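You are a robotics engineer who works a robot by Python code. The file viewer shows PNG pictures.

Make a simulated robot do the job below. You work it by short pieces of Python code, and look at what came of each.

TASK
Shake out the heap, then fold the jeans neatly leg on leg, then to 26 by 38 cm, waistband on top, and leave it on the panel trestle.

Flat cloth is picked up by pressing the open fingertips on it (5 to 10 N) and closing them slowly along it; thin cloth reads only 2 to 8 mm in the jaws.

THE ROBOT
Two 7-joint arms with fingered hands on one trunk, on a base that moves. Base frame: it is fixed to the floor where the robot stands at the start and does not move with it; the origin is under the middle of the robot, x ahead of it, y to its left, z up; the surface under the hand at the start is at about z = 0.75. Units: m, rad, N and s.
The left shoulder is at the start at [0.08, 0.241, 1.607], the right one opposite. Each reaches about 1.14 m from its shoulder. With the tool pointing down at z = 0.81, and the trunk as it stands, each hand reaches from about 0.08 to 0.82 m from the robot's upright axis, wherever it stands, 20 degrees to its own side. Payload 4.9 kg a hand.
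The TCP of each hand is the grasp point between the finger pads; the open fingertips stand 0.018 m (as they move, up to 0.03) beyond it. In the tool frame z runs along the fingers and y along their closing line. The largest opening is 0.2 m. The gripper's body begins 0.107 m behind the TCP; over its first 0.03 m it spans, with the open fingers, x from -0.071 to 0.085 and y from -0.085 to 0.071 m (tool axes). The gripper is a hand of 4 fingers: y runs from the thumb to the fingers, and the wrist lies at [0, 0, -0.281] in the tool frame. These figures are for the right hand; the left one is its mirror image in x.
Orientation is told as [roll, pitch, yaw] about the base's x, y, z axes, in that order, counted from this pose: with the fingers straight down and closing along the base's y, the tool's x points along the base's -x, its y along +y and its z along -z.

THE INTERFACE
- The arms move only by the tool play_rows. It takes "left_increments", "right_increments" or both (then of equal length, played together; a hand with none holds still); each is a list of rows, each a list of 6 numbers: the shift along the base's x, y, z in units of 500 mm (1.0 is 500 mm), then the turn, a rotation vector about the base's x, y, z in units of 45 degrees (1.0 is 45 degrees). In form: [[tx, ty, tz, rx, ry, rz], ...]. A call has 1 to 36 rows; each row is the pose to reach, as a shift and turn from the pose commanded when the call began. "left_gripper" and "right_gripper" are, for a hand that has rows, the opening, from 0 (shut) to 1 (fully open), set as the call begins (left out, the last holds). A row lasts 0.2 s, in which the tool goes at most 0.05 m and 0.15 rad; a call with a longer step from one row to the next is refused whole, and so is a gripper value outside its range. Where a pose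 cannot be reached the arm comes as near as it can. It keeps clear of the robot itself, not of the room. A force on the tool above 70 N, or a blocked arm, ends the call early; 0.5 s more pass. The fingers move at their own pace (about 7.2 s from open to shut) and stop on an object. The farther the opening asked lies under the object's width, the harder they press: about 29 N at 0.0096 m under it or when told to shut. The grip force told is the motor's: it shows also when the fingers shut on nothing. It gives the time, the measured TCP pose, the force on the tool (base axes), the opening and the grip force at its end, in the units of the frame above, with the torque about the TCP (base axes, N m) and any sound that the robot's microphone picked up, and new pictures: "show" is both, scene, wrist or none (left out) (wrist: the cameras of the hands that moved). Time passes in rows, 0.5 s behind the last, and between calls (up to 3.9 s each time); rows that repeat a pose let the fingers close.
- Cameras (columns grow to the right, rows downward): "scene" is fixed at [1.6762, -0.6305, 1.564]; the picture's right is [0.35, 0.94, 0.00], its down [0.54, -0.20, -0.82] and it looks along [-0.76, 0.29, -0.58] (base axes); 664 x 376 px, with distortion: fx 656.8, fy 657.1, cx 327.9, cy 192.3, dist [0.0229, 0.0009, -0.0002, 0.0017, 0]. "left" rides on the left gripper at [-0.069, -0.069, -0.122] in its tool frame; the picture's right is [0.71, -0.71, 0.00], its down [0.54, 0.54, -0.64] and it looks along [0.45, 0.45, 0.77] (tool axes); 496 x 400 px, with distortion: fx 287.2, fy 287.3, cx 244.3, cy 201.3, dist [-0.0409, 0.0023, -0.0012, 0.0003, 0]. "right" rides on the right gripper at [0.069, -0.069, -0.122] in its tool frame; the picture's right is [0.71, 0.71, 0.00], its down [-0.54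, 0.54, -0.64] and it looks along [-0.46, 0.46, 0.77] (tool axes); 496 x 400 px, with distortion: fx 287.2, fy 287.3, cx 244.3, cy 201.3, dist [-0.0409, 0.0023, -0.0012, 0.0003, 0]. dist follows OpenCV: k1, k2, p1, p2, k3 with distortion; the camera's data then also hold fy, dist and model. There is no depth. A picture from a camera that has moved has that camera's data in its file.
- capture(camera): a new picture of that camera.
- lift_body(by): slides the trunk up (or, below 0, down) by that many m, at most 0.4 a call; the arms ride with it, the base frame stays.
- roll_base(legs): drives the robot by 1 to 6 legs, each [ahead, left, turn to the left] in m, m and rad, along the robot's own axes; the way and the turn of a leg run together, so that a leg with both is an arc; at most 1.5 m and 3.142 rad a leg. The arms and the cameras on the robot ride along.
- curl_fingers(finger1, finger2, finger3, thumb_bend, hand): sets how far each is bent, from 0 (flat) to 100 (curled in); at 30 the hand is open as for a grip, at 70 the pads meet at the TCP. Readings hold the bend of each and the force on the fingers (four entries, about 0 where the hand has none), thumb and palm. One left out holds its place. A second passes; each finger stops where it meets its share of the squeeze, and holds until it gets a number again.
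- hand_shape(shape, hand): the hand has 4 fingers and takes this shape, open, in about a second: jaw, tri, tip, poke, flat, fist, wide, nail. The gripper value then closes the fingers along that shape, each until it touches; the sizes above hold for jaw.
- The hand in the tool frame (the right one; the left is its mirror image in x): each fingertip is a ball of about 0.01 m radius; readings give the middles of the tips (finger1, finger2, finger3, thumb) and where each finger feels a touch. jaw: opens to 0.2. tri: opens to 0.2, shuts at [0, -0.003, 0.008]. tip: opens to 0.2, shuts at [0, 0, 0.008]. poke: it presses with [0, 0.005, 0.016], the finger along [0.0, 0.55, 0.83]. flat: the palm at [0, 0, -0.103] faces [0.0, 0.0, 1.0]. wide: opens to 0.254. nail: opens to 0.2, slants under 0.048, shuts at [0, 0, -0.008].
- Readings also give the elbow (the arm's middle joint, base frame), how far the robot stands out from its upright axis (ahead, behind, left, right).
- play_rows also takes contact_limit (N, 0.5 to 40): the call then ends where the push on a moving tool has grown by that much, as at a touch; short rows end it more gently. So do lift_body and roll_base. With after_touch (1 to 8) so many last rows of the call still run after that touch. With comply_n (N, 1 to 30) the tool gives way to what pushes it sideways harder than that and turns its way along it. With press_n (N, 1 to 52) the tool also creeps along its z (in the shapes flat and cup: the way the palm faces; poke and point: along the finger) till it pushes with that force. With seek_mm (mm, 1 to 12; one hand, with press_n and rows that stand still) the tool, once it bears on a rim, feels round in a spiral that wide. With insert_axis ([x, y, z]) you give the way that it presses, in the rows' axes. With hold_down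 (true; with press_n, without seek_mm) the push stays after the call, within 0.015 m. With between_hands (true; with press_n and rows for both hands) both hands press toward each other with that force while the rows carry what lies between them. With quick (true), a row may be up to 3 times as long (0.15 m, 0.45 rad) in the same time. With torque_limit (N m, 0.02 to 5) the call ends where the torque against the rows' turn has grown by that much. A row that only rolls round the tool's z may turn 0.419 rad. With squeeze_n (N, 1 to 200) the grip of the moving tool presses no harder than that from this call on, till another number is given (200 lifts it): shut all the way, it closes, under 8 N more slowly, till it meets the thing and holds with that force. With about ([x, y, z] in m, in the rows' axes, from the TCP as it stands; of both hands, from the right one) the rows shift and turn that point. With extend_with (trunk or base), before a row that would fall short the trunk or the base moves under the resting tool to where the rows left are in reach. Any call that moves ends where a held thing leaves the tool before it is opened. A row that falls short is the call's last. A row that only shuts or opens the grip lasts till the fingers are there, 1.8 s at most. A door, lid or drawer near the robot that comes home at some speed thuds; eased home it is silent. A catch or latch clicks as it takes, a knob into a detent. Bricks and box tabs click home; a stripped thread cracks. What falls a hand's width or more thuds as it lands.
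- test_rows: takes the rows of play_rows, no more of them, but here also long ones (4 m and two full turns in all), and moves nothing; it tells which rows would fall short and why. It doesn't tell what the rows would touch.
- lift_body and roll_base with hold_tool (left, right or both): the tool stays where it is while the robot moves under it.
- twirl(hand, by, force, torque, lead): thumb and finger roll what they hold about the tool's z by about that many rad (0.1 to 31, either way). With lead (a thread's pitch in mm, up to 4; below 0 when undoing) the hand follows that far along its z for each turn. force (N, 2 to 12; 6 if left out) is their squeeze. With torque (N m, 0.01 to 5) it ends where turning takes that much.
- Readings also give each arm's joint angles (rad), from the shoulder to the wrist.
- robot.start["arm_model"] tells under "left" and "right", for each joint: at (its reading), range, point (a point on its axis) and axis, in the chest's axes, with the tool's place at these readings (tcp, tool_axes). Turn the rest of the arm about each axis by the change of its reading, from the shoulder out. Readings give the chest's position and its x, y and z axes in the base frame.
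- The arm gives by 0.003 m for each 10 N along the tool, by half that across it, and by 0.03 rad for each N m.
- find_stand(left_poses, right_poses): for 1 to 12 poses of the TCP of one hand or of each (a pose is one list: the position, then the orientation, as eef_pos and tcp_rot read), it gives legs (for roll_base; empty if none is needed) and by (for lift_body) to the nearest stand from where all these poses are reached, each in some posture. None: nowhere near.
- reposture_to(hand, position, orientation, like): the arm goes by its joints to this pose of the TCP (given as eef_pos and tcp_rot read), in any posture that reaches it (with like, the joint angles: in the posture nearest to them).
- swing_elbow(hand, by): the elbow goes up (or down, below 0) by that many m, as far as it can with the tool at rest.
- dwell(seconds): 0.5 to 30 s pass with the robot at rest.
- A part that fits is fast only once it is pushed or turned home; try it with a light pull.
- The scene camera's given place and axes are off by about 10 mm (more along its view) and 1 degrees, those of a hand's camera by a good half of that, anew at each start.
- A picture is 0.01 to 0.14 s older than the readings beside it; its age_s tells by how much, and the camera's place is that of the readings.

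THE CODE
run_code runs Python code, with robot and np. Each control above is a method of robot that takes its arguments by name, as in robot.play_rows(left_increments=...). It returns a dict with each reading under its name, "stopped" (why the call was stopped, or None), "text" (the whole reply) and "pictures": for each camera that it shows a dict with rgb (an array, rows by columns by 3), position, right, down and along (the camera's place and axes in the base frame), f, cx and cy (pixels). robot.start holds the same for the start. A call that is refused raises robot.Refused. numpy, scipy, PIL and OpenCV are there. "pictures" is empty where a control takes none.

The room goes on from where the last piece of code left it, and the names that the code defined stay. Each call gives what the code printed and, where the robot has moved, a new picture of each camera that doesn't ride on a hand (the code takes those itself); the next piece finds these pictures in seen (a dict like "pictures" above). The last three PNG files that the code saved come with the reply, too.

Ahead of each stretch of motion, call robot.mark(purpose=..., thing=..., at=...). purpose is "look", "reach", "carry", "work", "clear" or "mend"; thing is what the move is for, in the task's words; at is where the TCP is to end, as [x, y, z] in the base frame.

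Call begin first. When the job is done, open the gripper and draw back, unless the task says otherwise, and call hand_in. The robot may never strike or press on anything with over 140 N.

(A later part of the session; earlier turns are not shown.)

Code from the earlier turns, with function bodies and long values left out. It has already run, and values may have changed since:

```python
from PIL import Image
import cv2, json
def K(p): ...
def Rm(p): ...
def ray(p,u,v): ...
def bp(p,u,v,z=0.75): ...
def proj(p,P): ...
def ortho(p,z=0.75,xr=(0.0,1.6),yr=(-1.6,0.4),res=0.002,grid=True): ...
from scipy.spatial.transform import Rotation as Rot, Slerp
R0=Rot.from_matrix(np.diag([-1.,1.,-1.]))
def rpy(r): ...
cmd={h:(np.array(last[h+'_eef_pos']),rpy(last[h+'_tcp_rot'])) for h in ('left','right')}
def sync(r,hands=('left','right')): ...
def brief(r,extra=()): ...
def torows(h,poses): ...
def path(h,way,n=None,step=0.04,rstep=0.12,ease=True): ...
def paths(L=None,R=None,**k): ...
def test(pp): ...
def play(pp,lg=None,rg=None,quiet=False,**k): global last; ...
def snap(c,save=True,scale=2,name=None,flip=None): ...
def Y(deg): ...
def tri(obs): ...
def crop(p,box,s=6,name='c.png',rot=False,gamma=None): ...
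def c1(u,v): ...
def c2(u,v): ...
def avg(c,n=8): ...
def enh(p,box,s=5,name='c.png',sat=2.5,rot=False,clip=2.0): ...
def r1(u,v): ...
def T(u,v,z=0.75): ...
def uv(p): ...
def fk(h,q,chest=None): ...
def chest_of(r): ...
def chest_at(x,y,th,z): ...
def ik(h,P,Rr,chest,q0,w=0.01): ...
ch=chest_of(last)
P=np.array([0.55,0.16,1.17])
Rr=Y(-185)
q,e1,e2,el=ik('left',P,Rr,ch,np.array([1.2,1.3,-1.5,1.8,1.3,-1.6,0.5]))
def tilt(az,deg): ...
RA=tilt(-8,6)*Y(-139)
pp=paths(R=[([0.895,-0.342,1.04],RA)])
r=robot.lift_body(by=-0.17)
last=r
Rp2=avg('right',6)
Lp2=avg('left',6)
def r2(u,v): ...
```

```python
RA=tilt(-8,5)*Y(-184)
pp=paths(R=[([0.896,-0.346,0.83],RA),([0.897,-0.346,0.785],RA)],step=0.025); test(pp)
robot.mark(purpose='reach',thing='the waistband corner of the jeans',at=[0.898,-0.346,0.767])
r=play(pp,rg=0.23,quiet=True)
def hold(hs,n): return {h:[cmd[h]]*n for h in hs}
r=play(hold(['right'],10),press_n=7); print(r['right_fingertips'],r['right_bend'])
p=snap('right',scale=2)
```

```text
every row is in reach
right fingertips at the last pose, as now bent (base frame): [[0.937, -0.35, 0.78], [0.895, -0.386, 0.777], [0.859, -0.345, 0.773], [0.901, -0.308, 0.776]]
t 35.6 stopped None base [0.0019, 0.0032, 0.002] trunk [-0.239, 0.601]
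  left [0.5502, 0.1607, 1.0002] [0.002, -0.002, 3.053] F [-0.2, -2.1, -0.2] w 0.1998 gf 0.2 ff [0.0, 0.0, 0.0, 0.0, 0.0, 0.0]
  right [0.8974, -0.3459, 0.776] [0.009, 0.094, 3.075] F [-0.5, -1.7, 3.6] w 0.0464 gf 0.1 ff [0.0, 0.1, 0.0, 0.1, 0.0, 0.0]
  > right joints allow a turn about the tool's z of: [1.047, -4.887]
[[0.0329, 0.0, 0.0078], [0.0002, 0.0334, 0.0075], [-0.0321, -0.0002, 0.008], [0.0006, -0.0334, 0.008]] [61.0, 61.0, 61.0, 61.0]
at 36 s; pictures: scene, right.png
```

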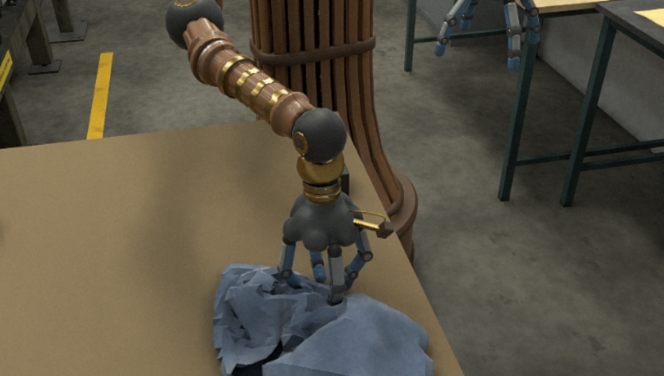

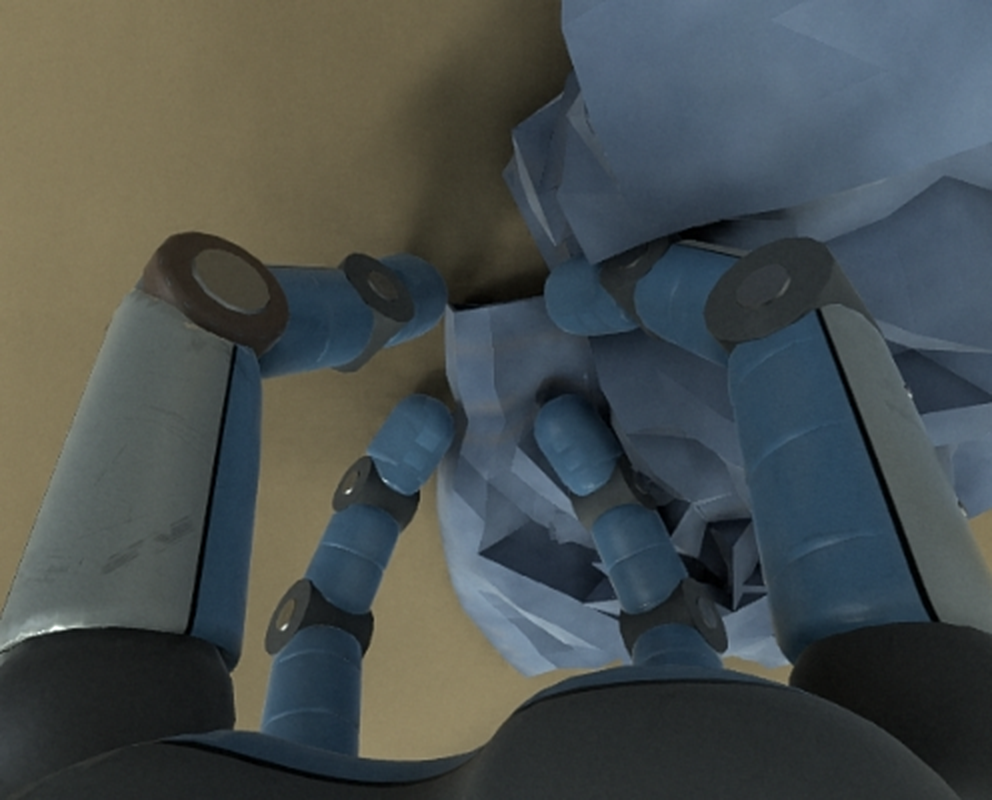

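```python
r=play(hold(['right'],6),press_n=10); print(r['text'])
p=snap('right',scale=2)
```

```text
t 37.3 stopped None base [0.0019, 0.0032, 0.002] trunk [-0.239, 0.601]
  left [0.5499, 0.1608, 1.0003] [0.002, -0.002, 3.053] F [-0.2, -1.9, -0.1] w 0.1998 gf 0.1 ff [0.0, 0.0, 0.0, 0.1, 0.1, 0.1]
  right [0.8977, -0.346, 0.7719] [0.012, 0.094, 3.075] F [-1.9, -1.1, 11.0] w 0.0457 gf 0.0 ff [0.1, 0.0, 2.9, 0.0, 0.0, 0.0]
  > right joints allow a turn about the tool's z of: [1.047, -4.887]
t: 37.3
left_eef_pos: [0.5499, 0.1608, 1.0003]
left_tcp_rot: [0.002, -0.002, 3.053]
left_contact_force: [-0.2, -1.9, -0.1]
left_mean force: [-0.17, -1.93, -0.17]
left_torque: [0.36, -0.13, 0.13]
left_gripper_width: 0.1998
left_gripper_force: 0.1
left_shape: jaw
left_bend: [30.0, 30.0, 30.0, 30.0]
left_finger forces: [0.0, 0.0, 0.0, 0.1, 0.1, 0.1]
left_fingertips: [[-0.11, -0.0004, 0.0081], [0.0004, 0.1097, 0.008], [0.1101, 0.0001, 0.0084], [0.0, -0.1101, 0.0074]]
left_joint angles: [0.834, 1.508, -1.377, 2.169, 1.627, -1.765, -0.325]
left_elbow: [0.41, 0.545, 1.201]
right_eef_pos: [0.8977, -0.346, 0.7719]
right_tcp_rot: [0.012, 0.094, 3.075]
right_contact_force: [-1.9, -1.1, 11.0]
right_mean force: [-1.13, -0.91, 6.6]
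right_torque: [-0.05, 0.01, 0.05]
right_gripper_width: 0.0457
right_gripper_force: 0.0
right_shape: jaw
right_bend: [61.0, 61.0, 61.0, 61.0]
right_finger forces: [0.1, 0.0, 2.9, 0.0, 0.0, 0.0]
right_fingertips: [[0.0319, 0.0001, 0.0072], [0.0002, 0.0334, 0.0075], [-0.0321, -0.0002, 0.008], [0.0006, -0.0334, 0.008]]
right_touch: [-, -, [-0.0294, -0.0051, 0.0189], -]
right_joint angles: [0.565, 1.3, -1.475, 0.899, 1.25, -1.389, 1.977]
right_elbow: [0.467, -0.438, 1.105]
right joints allow a turn about the tool's z of: [1.047, -4.887]
trunk travel left (down, up): [-0.239, 0.601]
robot x, y, heading: [0.0019, 0.0032, 0.002]
stands out: [0.98, 0.3, 0.63, 0.52]
chest position: [0.0053, 0.0003, 1.2211]
chest axes: [[1.0, -0.0001, -0.0043], [0.0001, 1.0, -0.0002], [0.0043, 0.0002, 1.0]]
at 37 s; pictures: scene, right.png
```

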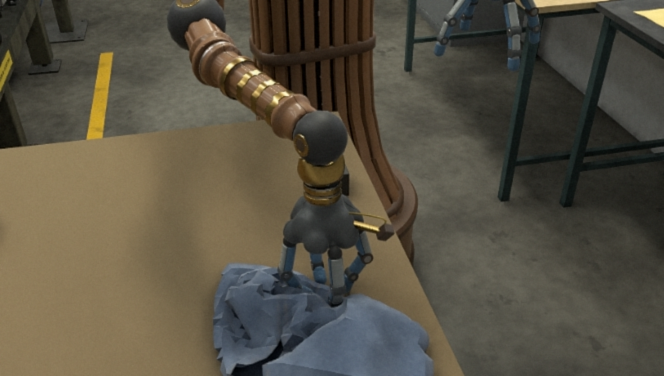

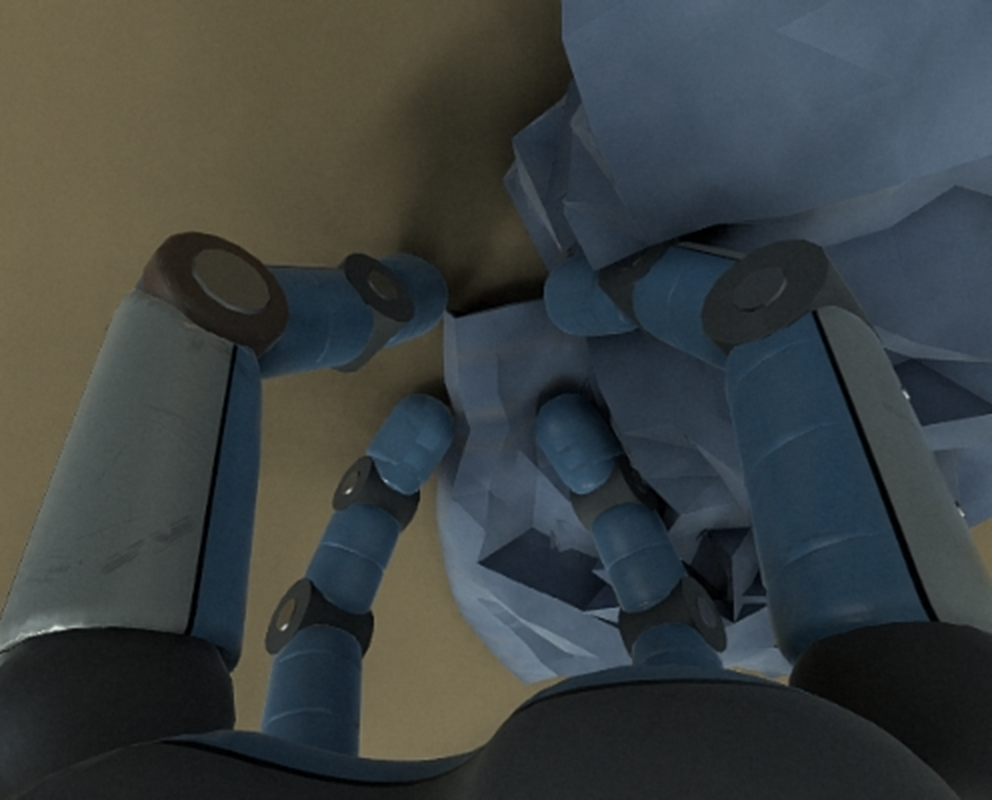

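```python
robot.mark(purpose='reach',thing='the waistband corner of the jeans',at=[0.898,-0.346,0.771])
r=play(hold(['right'],10),rg=0.0,press_n=8); print(r['right_fingertips'],r['right_bend'],r.get('right_touch'))
p=snap('right',scale=2)
```

```text
t 41.5 stopped None base [0.0019, 0.0032, 0.002] trunk [-0.239, 0.601]
  left [0.5493, 0.1608, 1.0002] [0.002, -0.002, 3.053] F [0.9, -2.5, -0.2] w 0.1998 gf 0.0 ff [0.0, 0.0, 0.0, 0.0, 0.1, 0.1]
  right [0.8979, -0.3458, 0.7715] [0.009, 0.091, 3.077] F [-0.6, 0.0, 7.6] w 0.005 gf 29.1 ff [0.0, 0.0, 0.0, 0.0, 0.0, 0.1]
  > right joints allow a turn about the tool's z of: [1.047, -4.887]
[[0.0124, 0.0037, 0.0079], [-0.0008, 0.0206, 0.0049], [-0.0079, 0.0031, 0.0082], [0.0009, -0.0081, 0.0077]] [69.0, 67.0, 70.0, 70.0] None
at 42 s; pictures: scene, right.png
```

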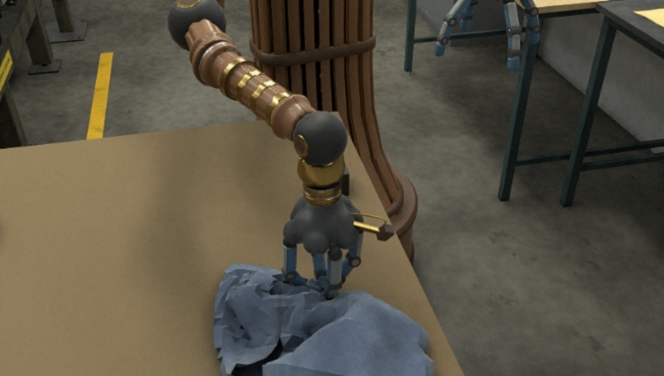

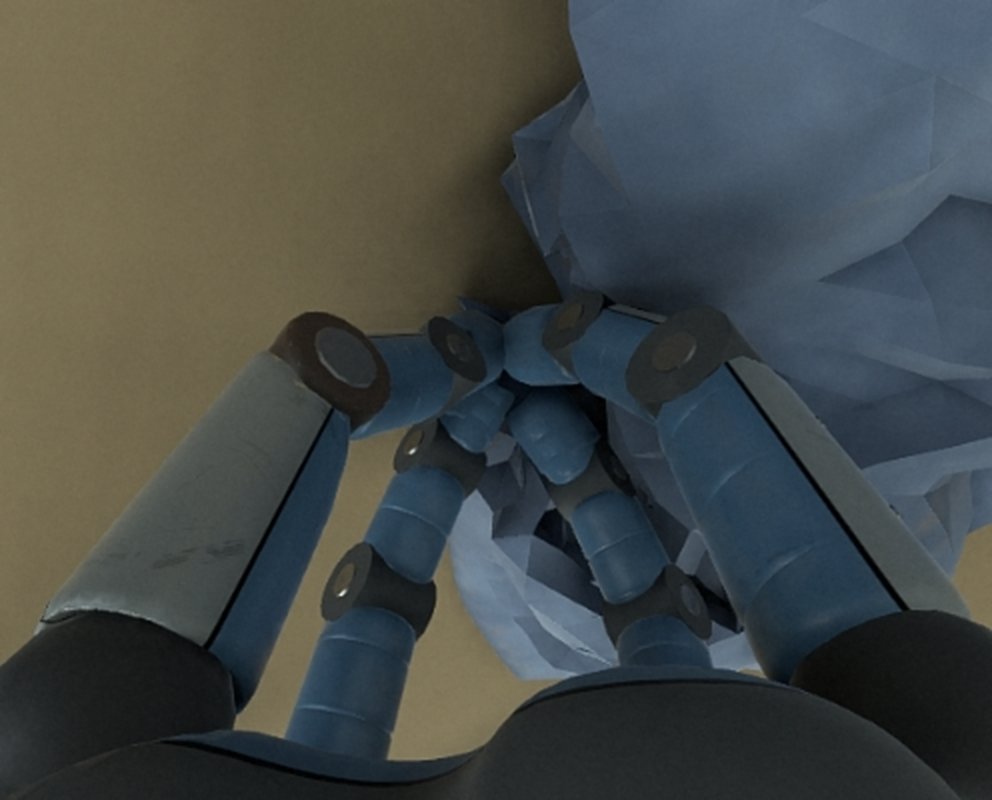

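```python
pp=paths(R=[([0.895,-0.346,0.82],RA),([0.86,-0.36,0.95],Y(-175))],step=0.025)
robot.mark(purpose='carry',thing='the jeans by the waistband corner',at=[0.86,-0.36,0.95])
r=play(pp); print(r['right_fingertips'],r['right_bend'])
p=snap('right',scale=2); p=snap('left'); p=snap('scene')
```

```text
t 44.5 stopped None base [0.0019, 0.0032, 0.002] trunk [-0.239, 0.601]
  left [0.5497, 0.1602, 1.0001] [0.002, -0.002, 3.053] F [1.3, -1.7, -1.6] w 0.1998 gf 0.0 ff [0.0, 0.1, 0.0, 0.1, 0.1, 0.0]
  right [0.8605, -0.3623, 0.9461] [-0.005, 0.0, -3.063] F [-0.2, -0.4, 0.0] w 0.005 gf 28.4 ff [0.0, 0.0, 0.0, 0.0, 0.0, 0.1]
  > right joints allow a turn about the tool's z of: [1.047, -4.712]
[[0.0124, 0.0037, 0.0079], [-0.0008, 0.0206, 0.0049], [-0.0079, 0.0031, 0.0082], [0.0003, -0.0078, 0.0067]] [69.0, 67.0, 70.0, 70.0]
at 45 s; pictures: scene, right.png, left.png, scene.png
```

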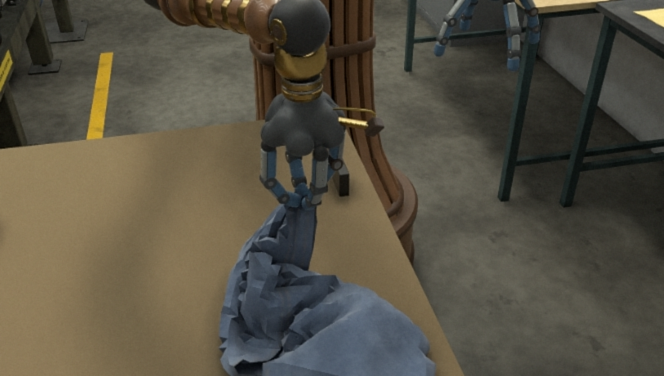

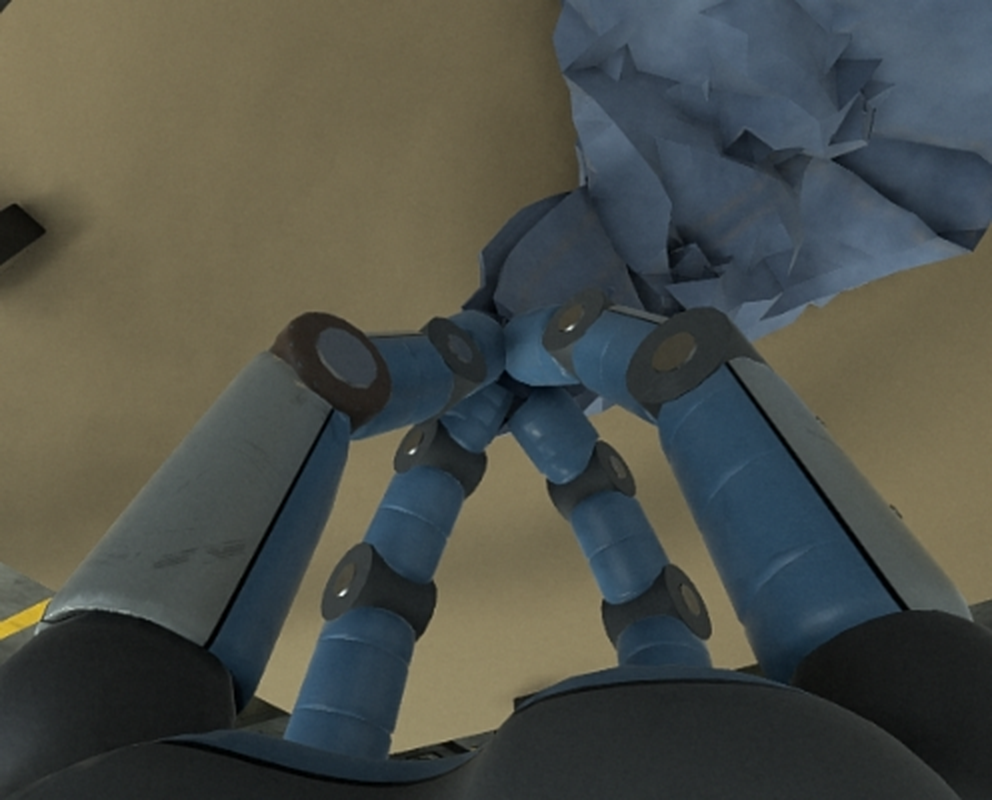

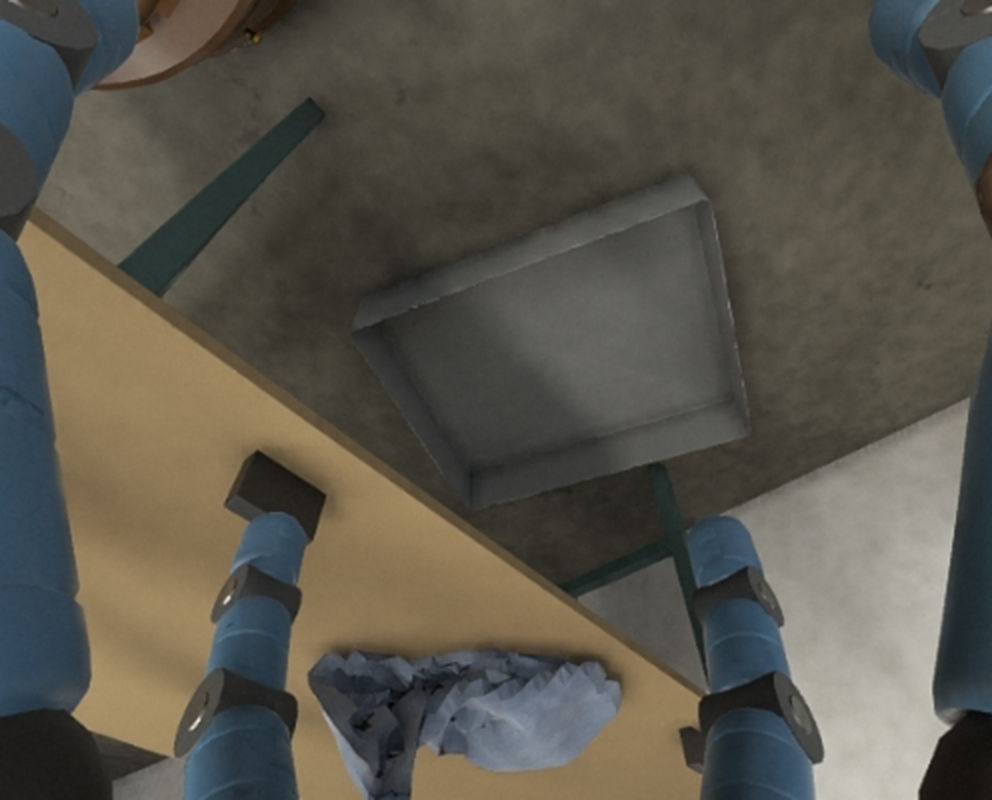

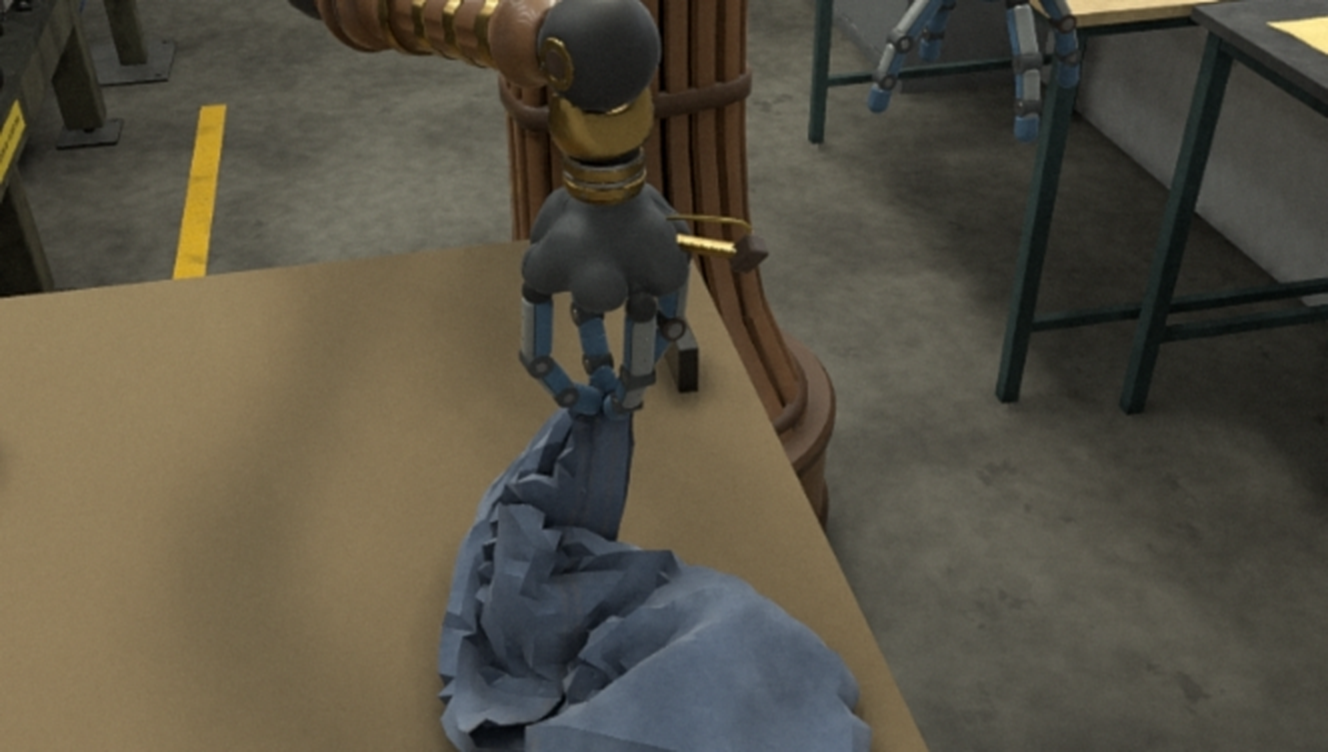

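```python
robot.mark(purpose='carry',thing='the jeans by the waistband corner',at=[0.86,-0.36,1.35])
r=robot.lift_body(by=0.4); last=r; sync(r); brief(r,('elbow',))
p=snap('right',scale=2); p=snap('left'); p=snap('scene')
```

```text
t 50.1 stopped None base [0.0019, 0.0032, 0.002] trunk [-0.639, 0.201]
  left [0.5505, 0.1605, 1.3993] [0.002, -0.004, 3.053] F [-1.0, -1.2, -2.0] w 0.1998 gf 0.0 ff [0.0, 0.0, 0.1, 0.1, 0.1, 0.1] [0.409, 0.546, 1.601]
  right [0.8619, -0.3621, 1.3451] [-0.005, 0.0, -3.063] F [0.7, -0.8, -4.4] w 0.005 gf 29.7 ff [0.0, 0.0, 0.1, 0.0, 0.0, 0.1] [0.457, -0.482, 1.59]
at 53 s; pictures: scene, right.png, left.png, scene.png
```

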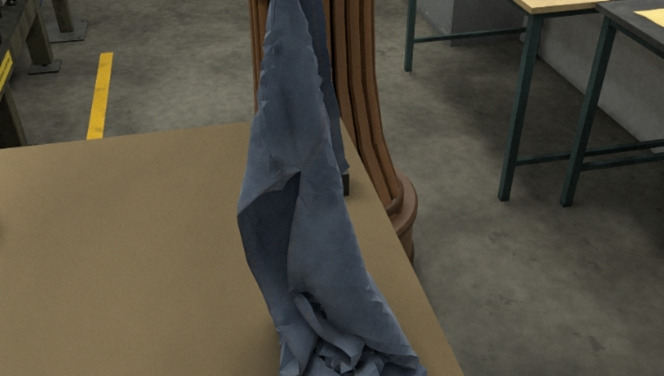

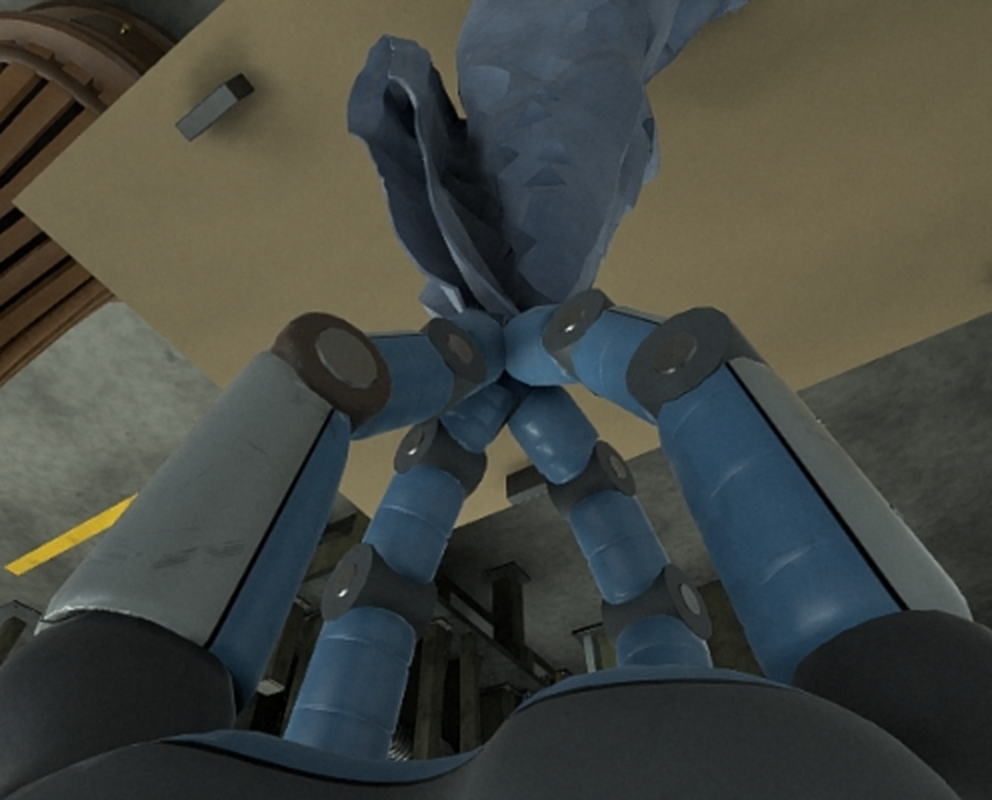

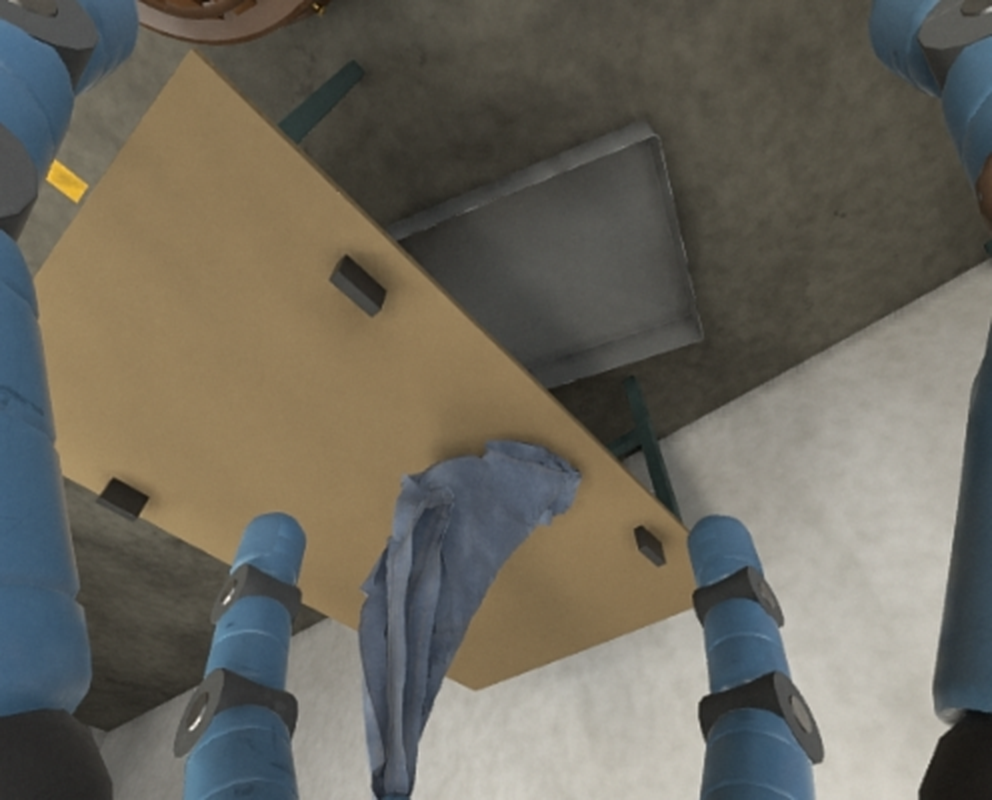

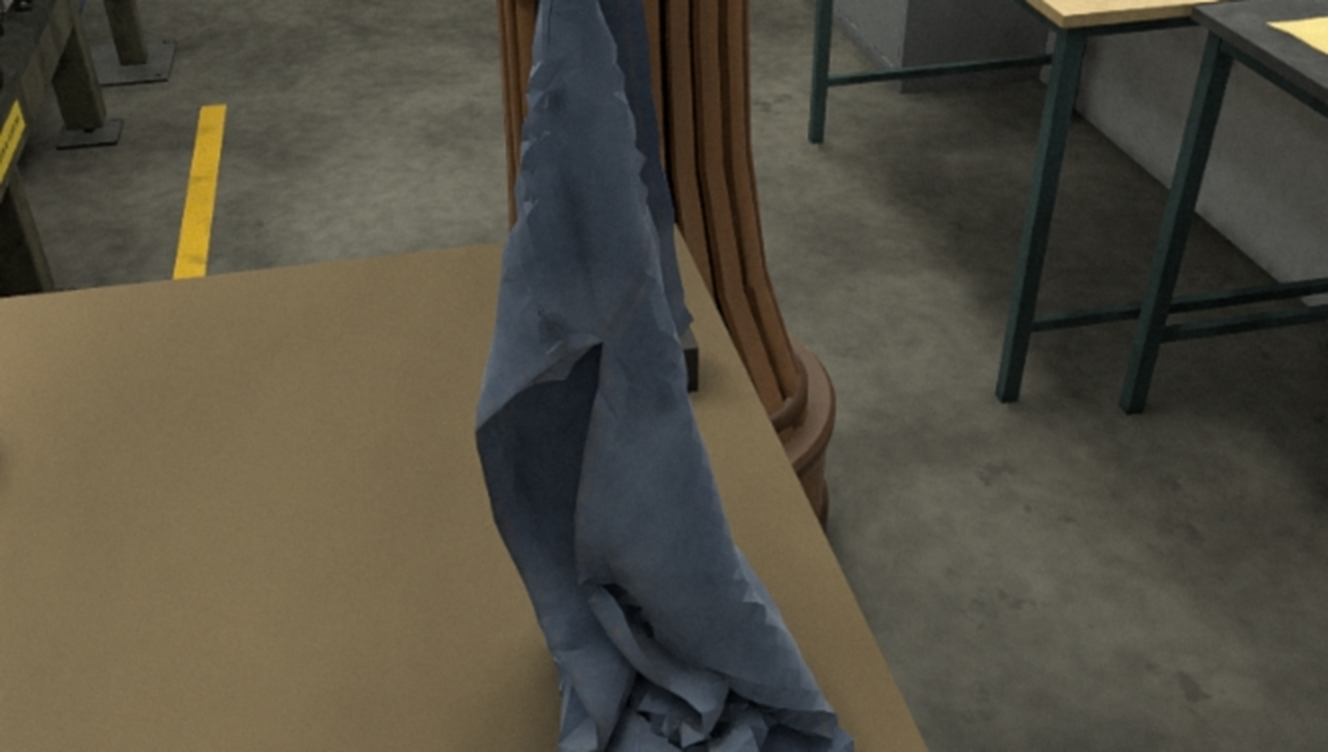

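```python
Rp3=avg('right',8); Lp3=avg('left',8); S3=avg('scene',6)
enh(Lp3,(165,205,305,400),6,'c1.png',sat=3,rot=True); enh(Rp3,(160,0,380,170),5,'c2.png',sat=3)
a=(np.clip(Rp3['f32']/170,0,1)**0.6*255).astype(np.uint8)
Image.fromarray(a[140:400]).resize((1488,780),Image.BICUBIC).rotate(180).save('c3.png')
for a in [(8,570),(135,500),(508,570),(587,632),(722,582),(345,520),(15,605),(265,685),(497,692)]: print(a,uv(bp(Rp3,a[0]/2,a[1]/2,0)).round(2))
print(uv(bp(Lp3,80/2,200/2,0)))
```

```text
(8, 570) [-2.41  0.85]
(135, 500) [-1.44  0.85]
(508, 570) [-0.4   2.02]
(587, 632) [-0.34  2.69]
(722, 582) [0.38 2.61]
(345, 520) [-0.79  1.37]
(15, 605) [-2.69  1.04]
(265, 685) [-2.21  2.3 ]
(497, 692) [-1.08  3.06]
[-0.15337154  0.8742227 ]
at 56 s; pictures: c1.png, c2.png, c3.png
```

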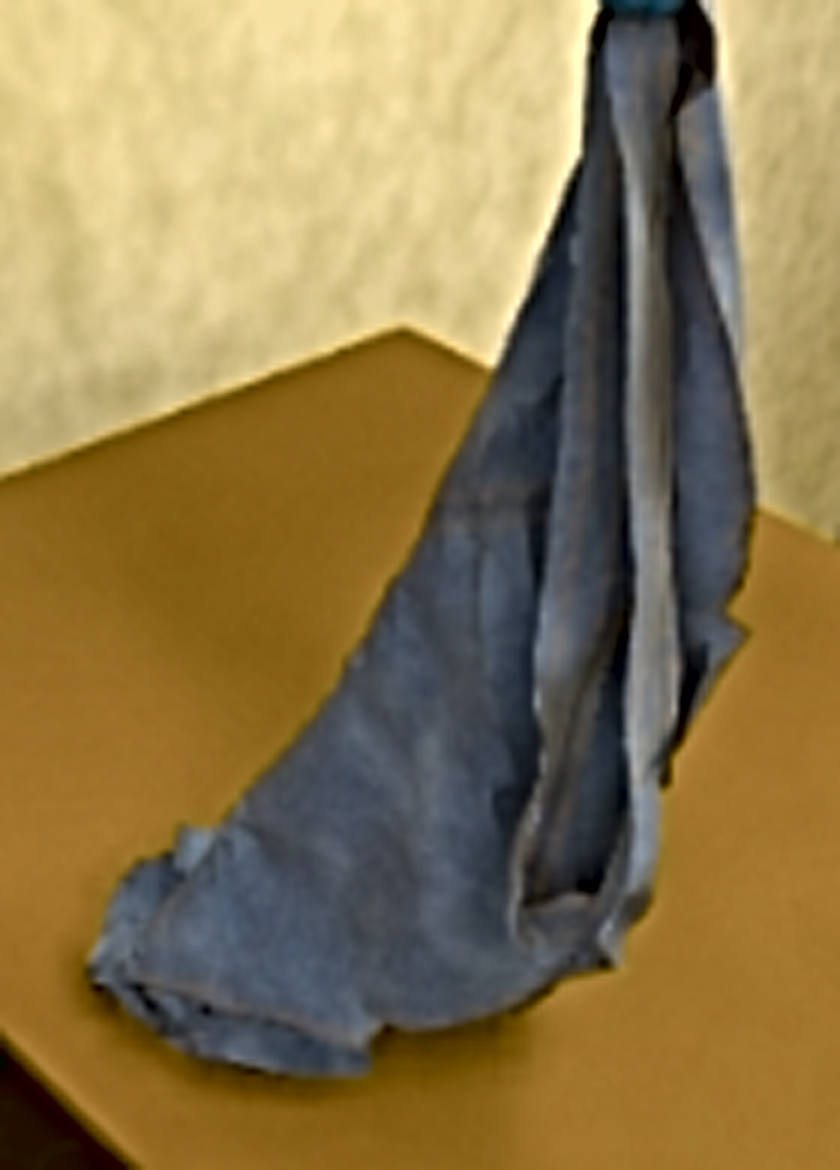

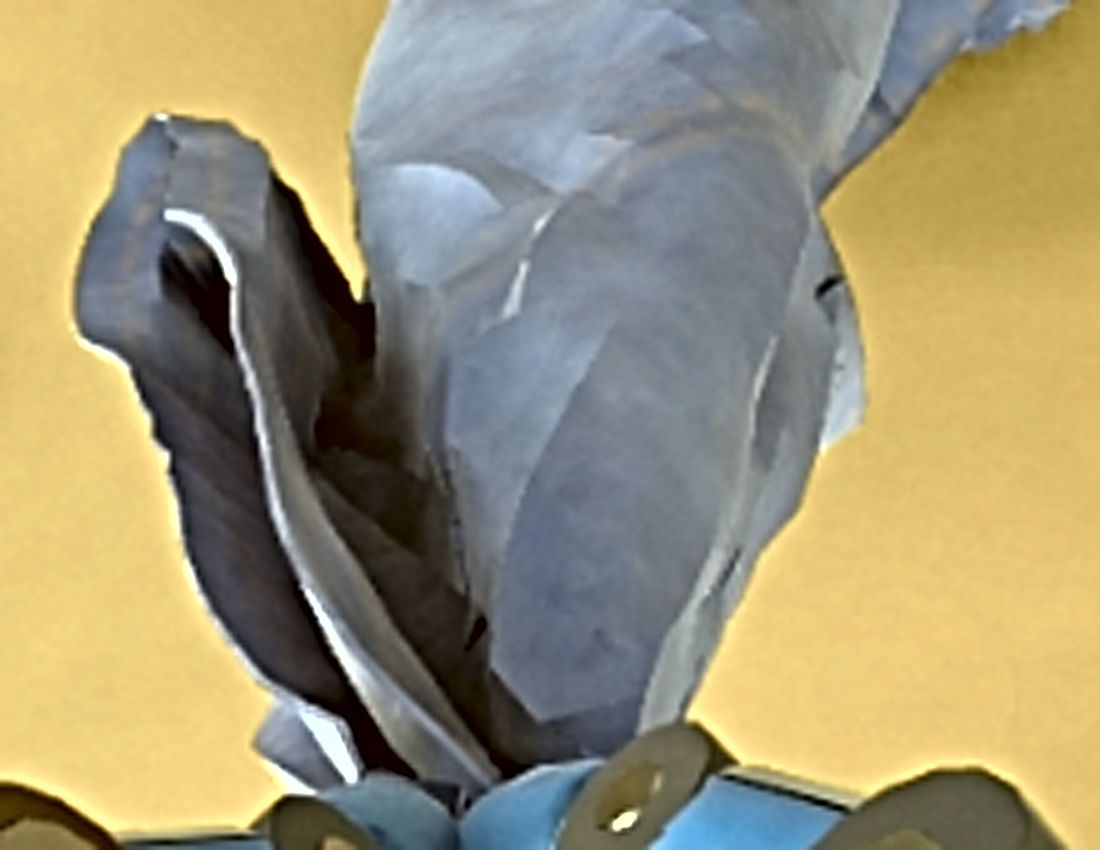

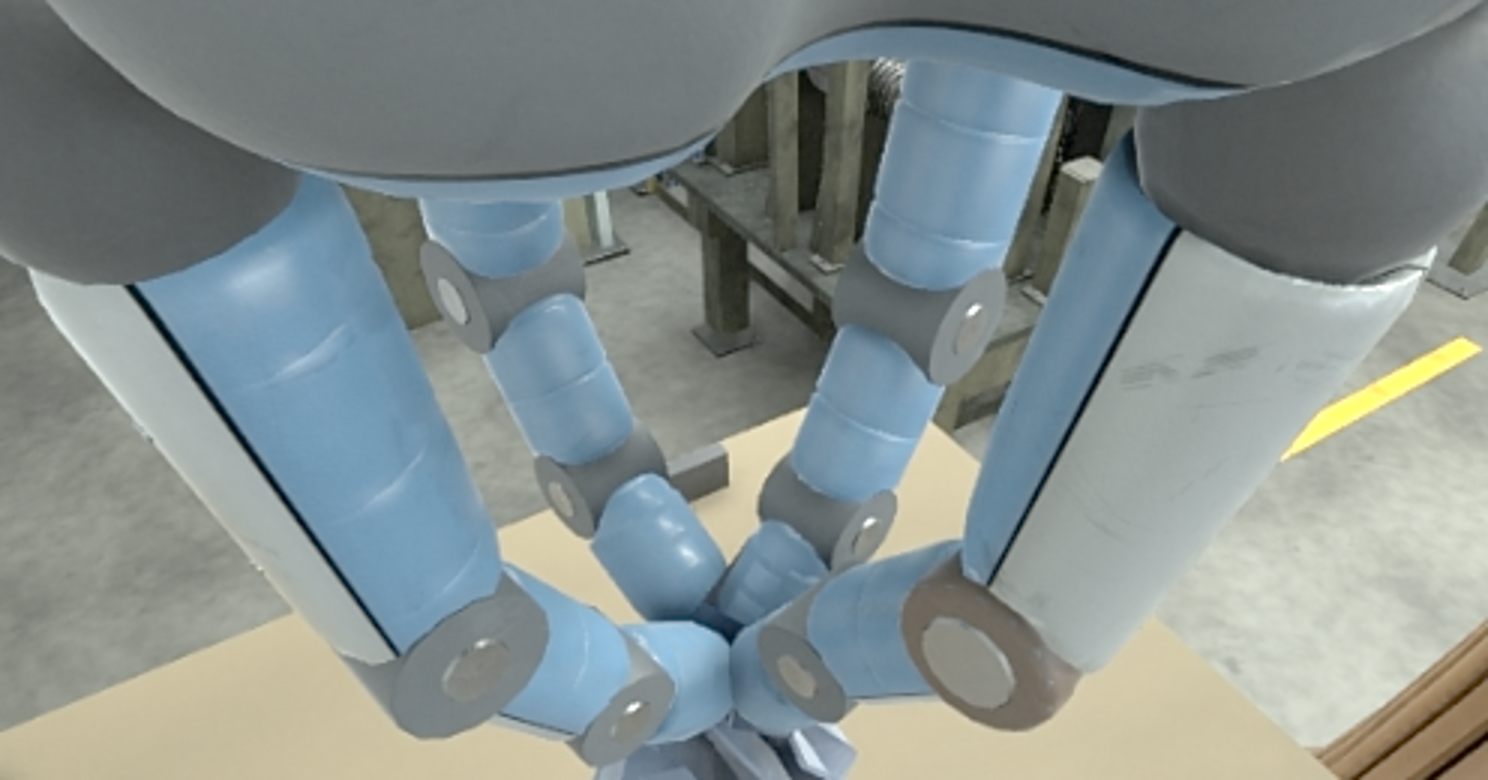

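```python
def l3(u,v): return (Lp3,305-u/6,400-v/6)
def r3(u,v): return (Rp3,160+u/5,v/5)
def epi(pa,u,v,pb,zs):
    return [(round(z,2),bp(pa,u,v,z).round(3),proj(pb,bp(pa,u,v,z))[0].round(1)) for z in zs]
def show_epi(src,dsts,zs,boxes,s=6):
    ims=[]
    for pb,box in zip(dsts,boxes):
        a=pb['rgb'][box[1]:box[3],box[0]:box[2]]; a=cv2.resize(a,None,fx=s,fy=s,interpolation=cv2.INTER_CUBIC); a=(np.clip(a/170.,0,1)**0.8*255).astype(np.uint8)
        for k,(pa,u,v) in enumerate(src):
            col=[(255,0,0),(0,255,0),(255,255,0),(255,0,255),(0,255,255)][k%5]
            for z in zs:
                q=(proj(pb,bp(pa,u,v,z))[0]-box[:2]+0.5)*s
                if abs(q).max()<5000:
                    cv2.circle(a,tuple(int(x) for x in q),2,col,-1)
                    cv2.putText(a,f'{z:.2f}',(int(q[0])+4,int(q[1])),0,0.35,col,1)
        ims.append(a)
    H=max(i.shape[0] for i in ims); Image.fromarray(np.hstack([np.pad(i,((0,H-i.shape[0]),(0,0),(0,0))) for i in ims])).save('epi.png')
show_epi([r3(163,120),r3(170,215),r3(78,330),r3(235,125)],[Lp3,S3],np.arange(0.88,1.11,0.02),[(175,215,260,320),(305,90,385,210)],8)
```

```text
at 56 s; pictures: epi.png
```

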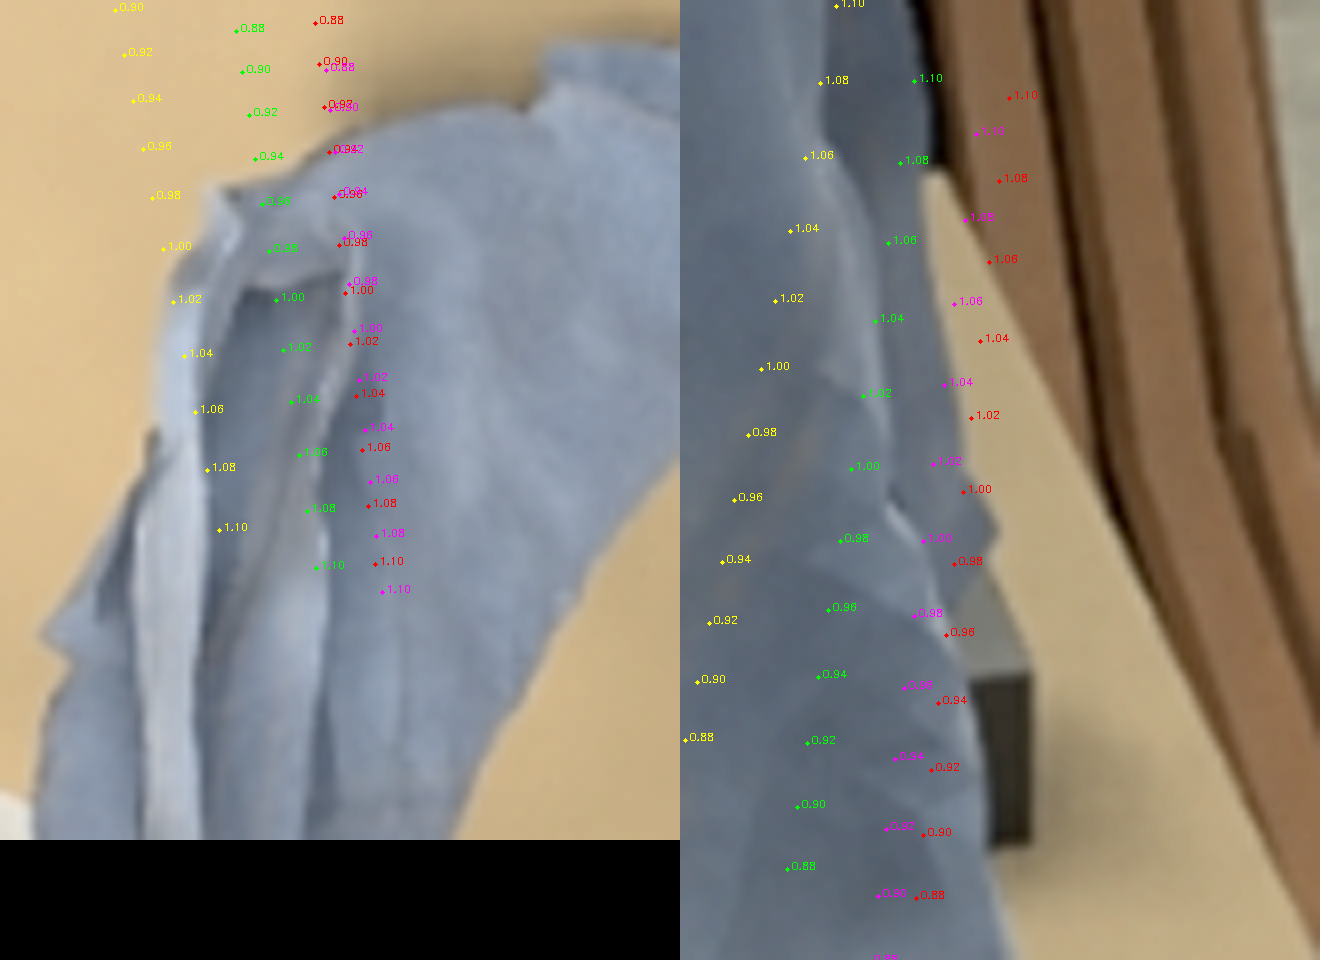

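```python
print('seam top',bp(*r3(163,120),0.98).round(3),'seam in',bp(*r3(170,215),0.99).round(3),'left',bp(*r3(78,330),1.04).round(3),'r',bp(*r3(235,125),0.975).round(3))
def e(u,v): return (Lp3,175+u/8-0.5,215+v/8-0.5)
for n,a,z in [('tipL',(207,190),0.97),('tipR',(345,243),0.98),('in',(290,288),0.995)]:
    for zz in (z-0.02,z,z+0.02):
        P=bp(*e(*a),zz); print(n,P.round(3),((proj(Rp3,P)[0]-(160,0))*5).round(0),((proj(S3,P)[0]-(305,90)+0.5)*8+(680,0)).round(0))
print(last['right_eef_pos'], bp(Lp3,578/2,478/2).round(3), bp(Lp3,490/2,443/2).round(3))
```

```text
seam top [ 0.822 -0.288  0.98 ] seam in [ 0.807 -0.307  0.99 ] left [ 0.778 -0.308  1.04 ] r [ 0.836 -0.303  0.975]
tipL [ 0.785 -0.324  0.95 ] [180. 280.] [735. 630.]
tipL [ 0.775 -0.304  0.97 ] [104. 269.] [803. 509.]
tipL [ 0.765 -0.285  0.99 ] [ 22. 257.] [871. 389.]
tipR [ 0.835 -0.305  0.96 ] [242. 126.] [900. 694.]
tipR [ 0.823 -0.286  0.98 ] [159. 112.] [966. 565.]
tipR [ 0.81  -0.267  1.   ] [69. 97.] [1031.  436.]
in [ 0.825 -0.323  0.975] [256. 208.] [800. 626.]
in [ 0.813 -0.303  0.995] [171. 195.] [872. 495.]
in [ 0.8   -0.282  1.015] [ 78. 180.] [943. 365.]
[0.8619, -0.3621, 1.3451] [ 1.159 -0.297  0.75 ] [ 0.965 -0.336  0.75 ]
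at 56 s; pictures: none, as the robot has not moved
```

```python
PA=np.array([0.66,-0.42,1.47]); RAh=tilt(0,10)*Y(-175)
Bexp=np.array([0.80,-0.297,0.98])+(PA-np.array(last['right_eef_pos']))
RB=tilt(-69,60)*Y(-204); zB=(RB*R0).apply([0,0,1])
PB=Bexp+np.array([0,0,0.02])-0.16*zB
print(Bexp,zB,PB)
pp=paths(R=[(PA,RAh)],L=[(PB,RB)],step=0.03); test(pp); print(len(pp['left']))
ch=chest_of(last)
for h in ('left','right'): 
    q=np.array(last[h+'_joint angles'])
    for P_,R_ in pp[h]: q,e1,e2,el=ik(h,P_,R_,ch,q)
    print(h,q.round(2),round(e1,4),el.round(2))
```

```text
[ 0.5981 -0.3549  1.1049] [ 0.31035575 -0.80850437 -0.5       ] [ 0.54844308 -0.2255393   1.2049    ]
every row is in reach
left fingertips at the last pose, as now bent (base frame): [[0.464, -0.224, 1.134], [0.492, -0.297, 1.269], [0.637, -0.24, 1.269], [0.609, -0.168, 1.134]]
right fingertips at the last pose, as now bent (base frame): [[0.672, -0.422, 1.465], [0.66, -0.44, 1.466], [0.654, -0.423, 1.461], [0.659, -0.412, 1.464]]
16
left [ 0.65  0.8  -1.78  2.03  0.54 -0.72 -0.5 ] 0.0 [0.36 0.4  1.3 ]
right [ 1.19  1.5  -1.23  1.89  1.5  -1.78  2.15] 0.0 [ 0.29 -0.64  1.61]
at 56 s; pictures: scene
```

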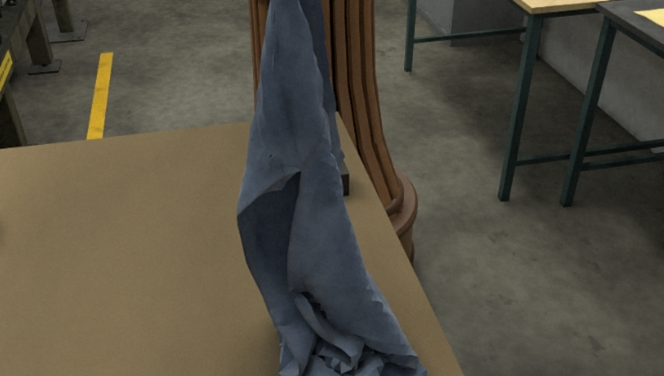

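```python
PB=Bexp+np.array([0,0,0.02])-0.19*zB
pp=paths(R=[(PA,RAh)],L=[(PB,RB)],step=0.03)
robot.mark(purpose='reach',thing='the other waistband corner of the jeans',at=[0.60,-0.37,1.125])
r=play(pp,lg=0.5)
Rp4=avg('right',6); Lp4=avg('left',6); S4=avg('scene',4)
def sv(p,name,s=2,g=0.75,rot=False,box=None):
    a=p.get('f32',p['rgb'].astype(np.float32))
    if box: a=a[box[1]:box[3],box[0]:box[2]]
    a=cv2.resize(a,None,fx=s,fy=s,interpolation=cv2.INTER_CUBIC); a=(np.clip(a/210.,0,1)**g*255).astype(np.uint8)
    if rot: a=a[::-1,::-1]
    Image.fromarray(a).save(name)
sv(Rp4,'right.png');sv(Lp4,'left.png');sv(S4,'scene.png')
```

```text
t 59.7 stopped None base [0.0019, 0.0032, 0.002] trunk [-0.639, 0.201]
  left [0.538, -0.2018, 1.2213] [0.883, 0.66, 3.046] F [-1.7, -2.2, -0.2] w 0.099 gf 0.1 ff [0.0, 0.0, 0.0, 0.0, 0.1, 0.0]
  right [0.6583, -0.4206, 1.4711] [0.012, 0.168, -3.051] F [1.0, -1.6, -4.5] w 0.0047 gf 28.9 ff [0.0, 0.1, 0.1, 0.0, 0.1, 0.0]
  > left joints allow a turn about the tool's z of: [4.712, -4.189]
  > right joints allow a turn about the tool's z of: [0.873, -5.061]
at 64 s; pictures: scene, right.png, left.png, scene.png
```

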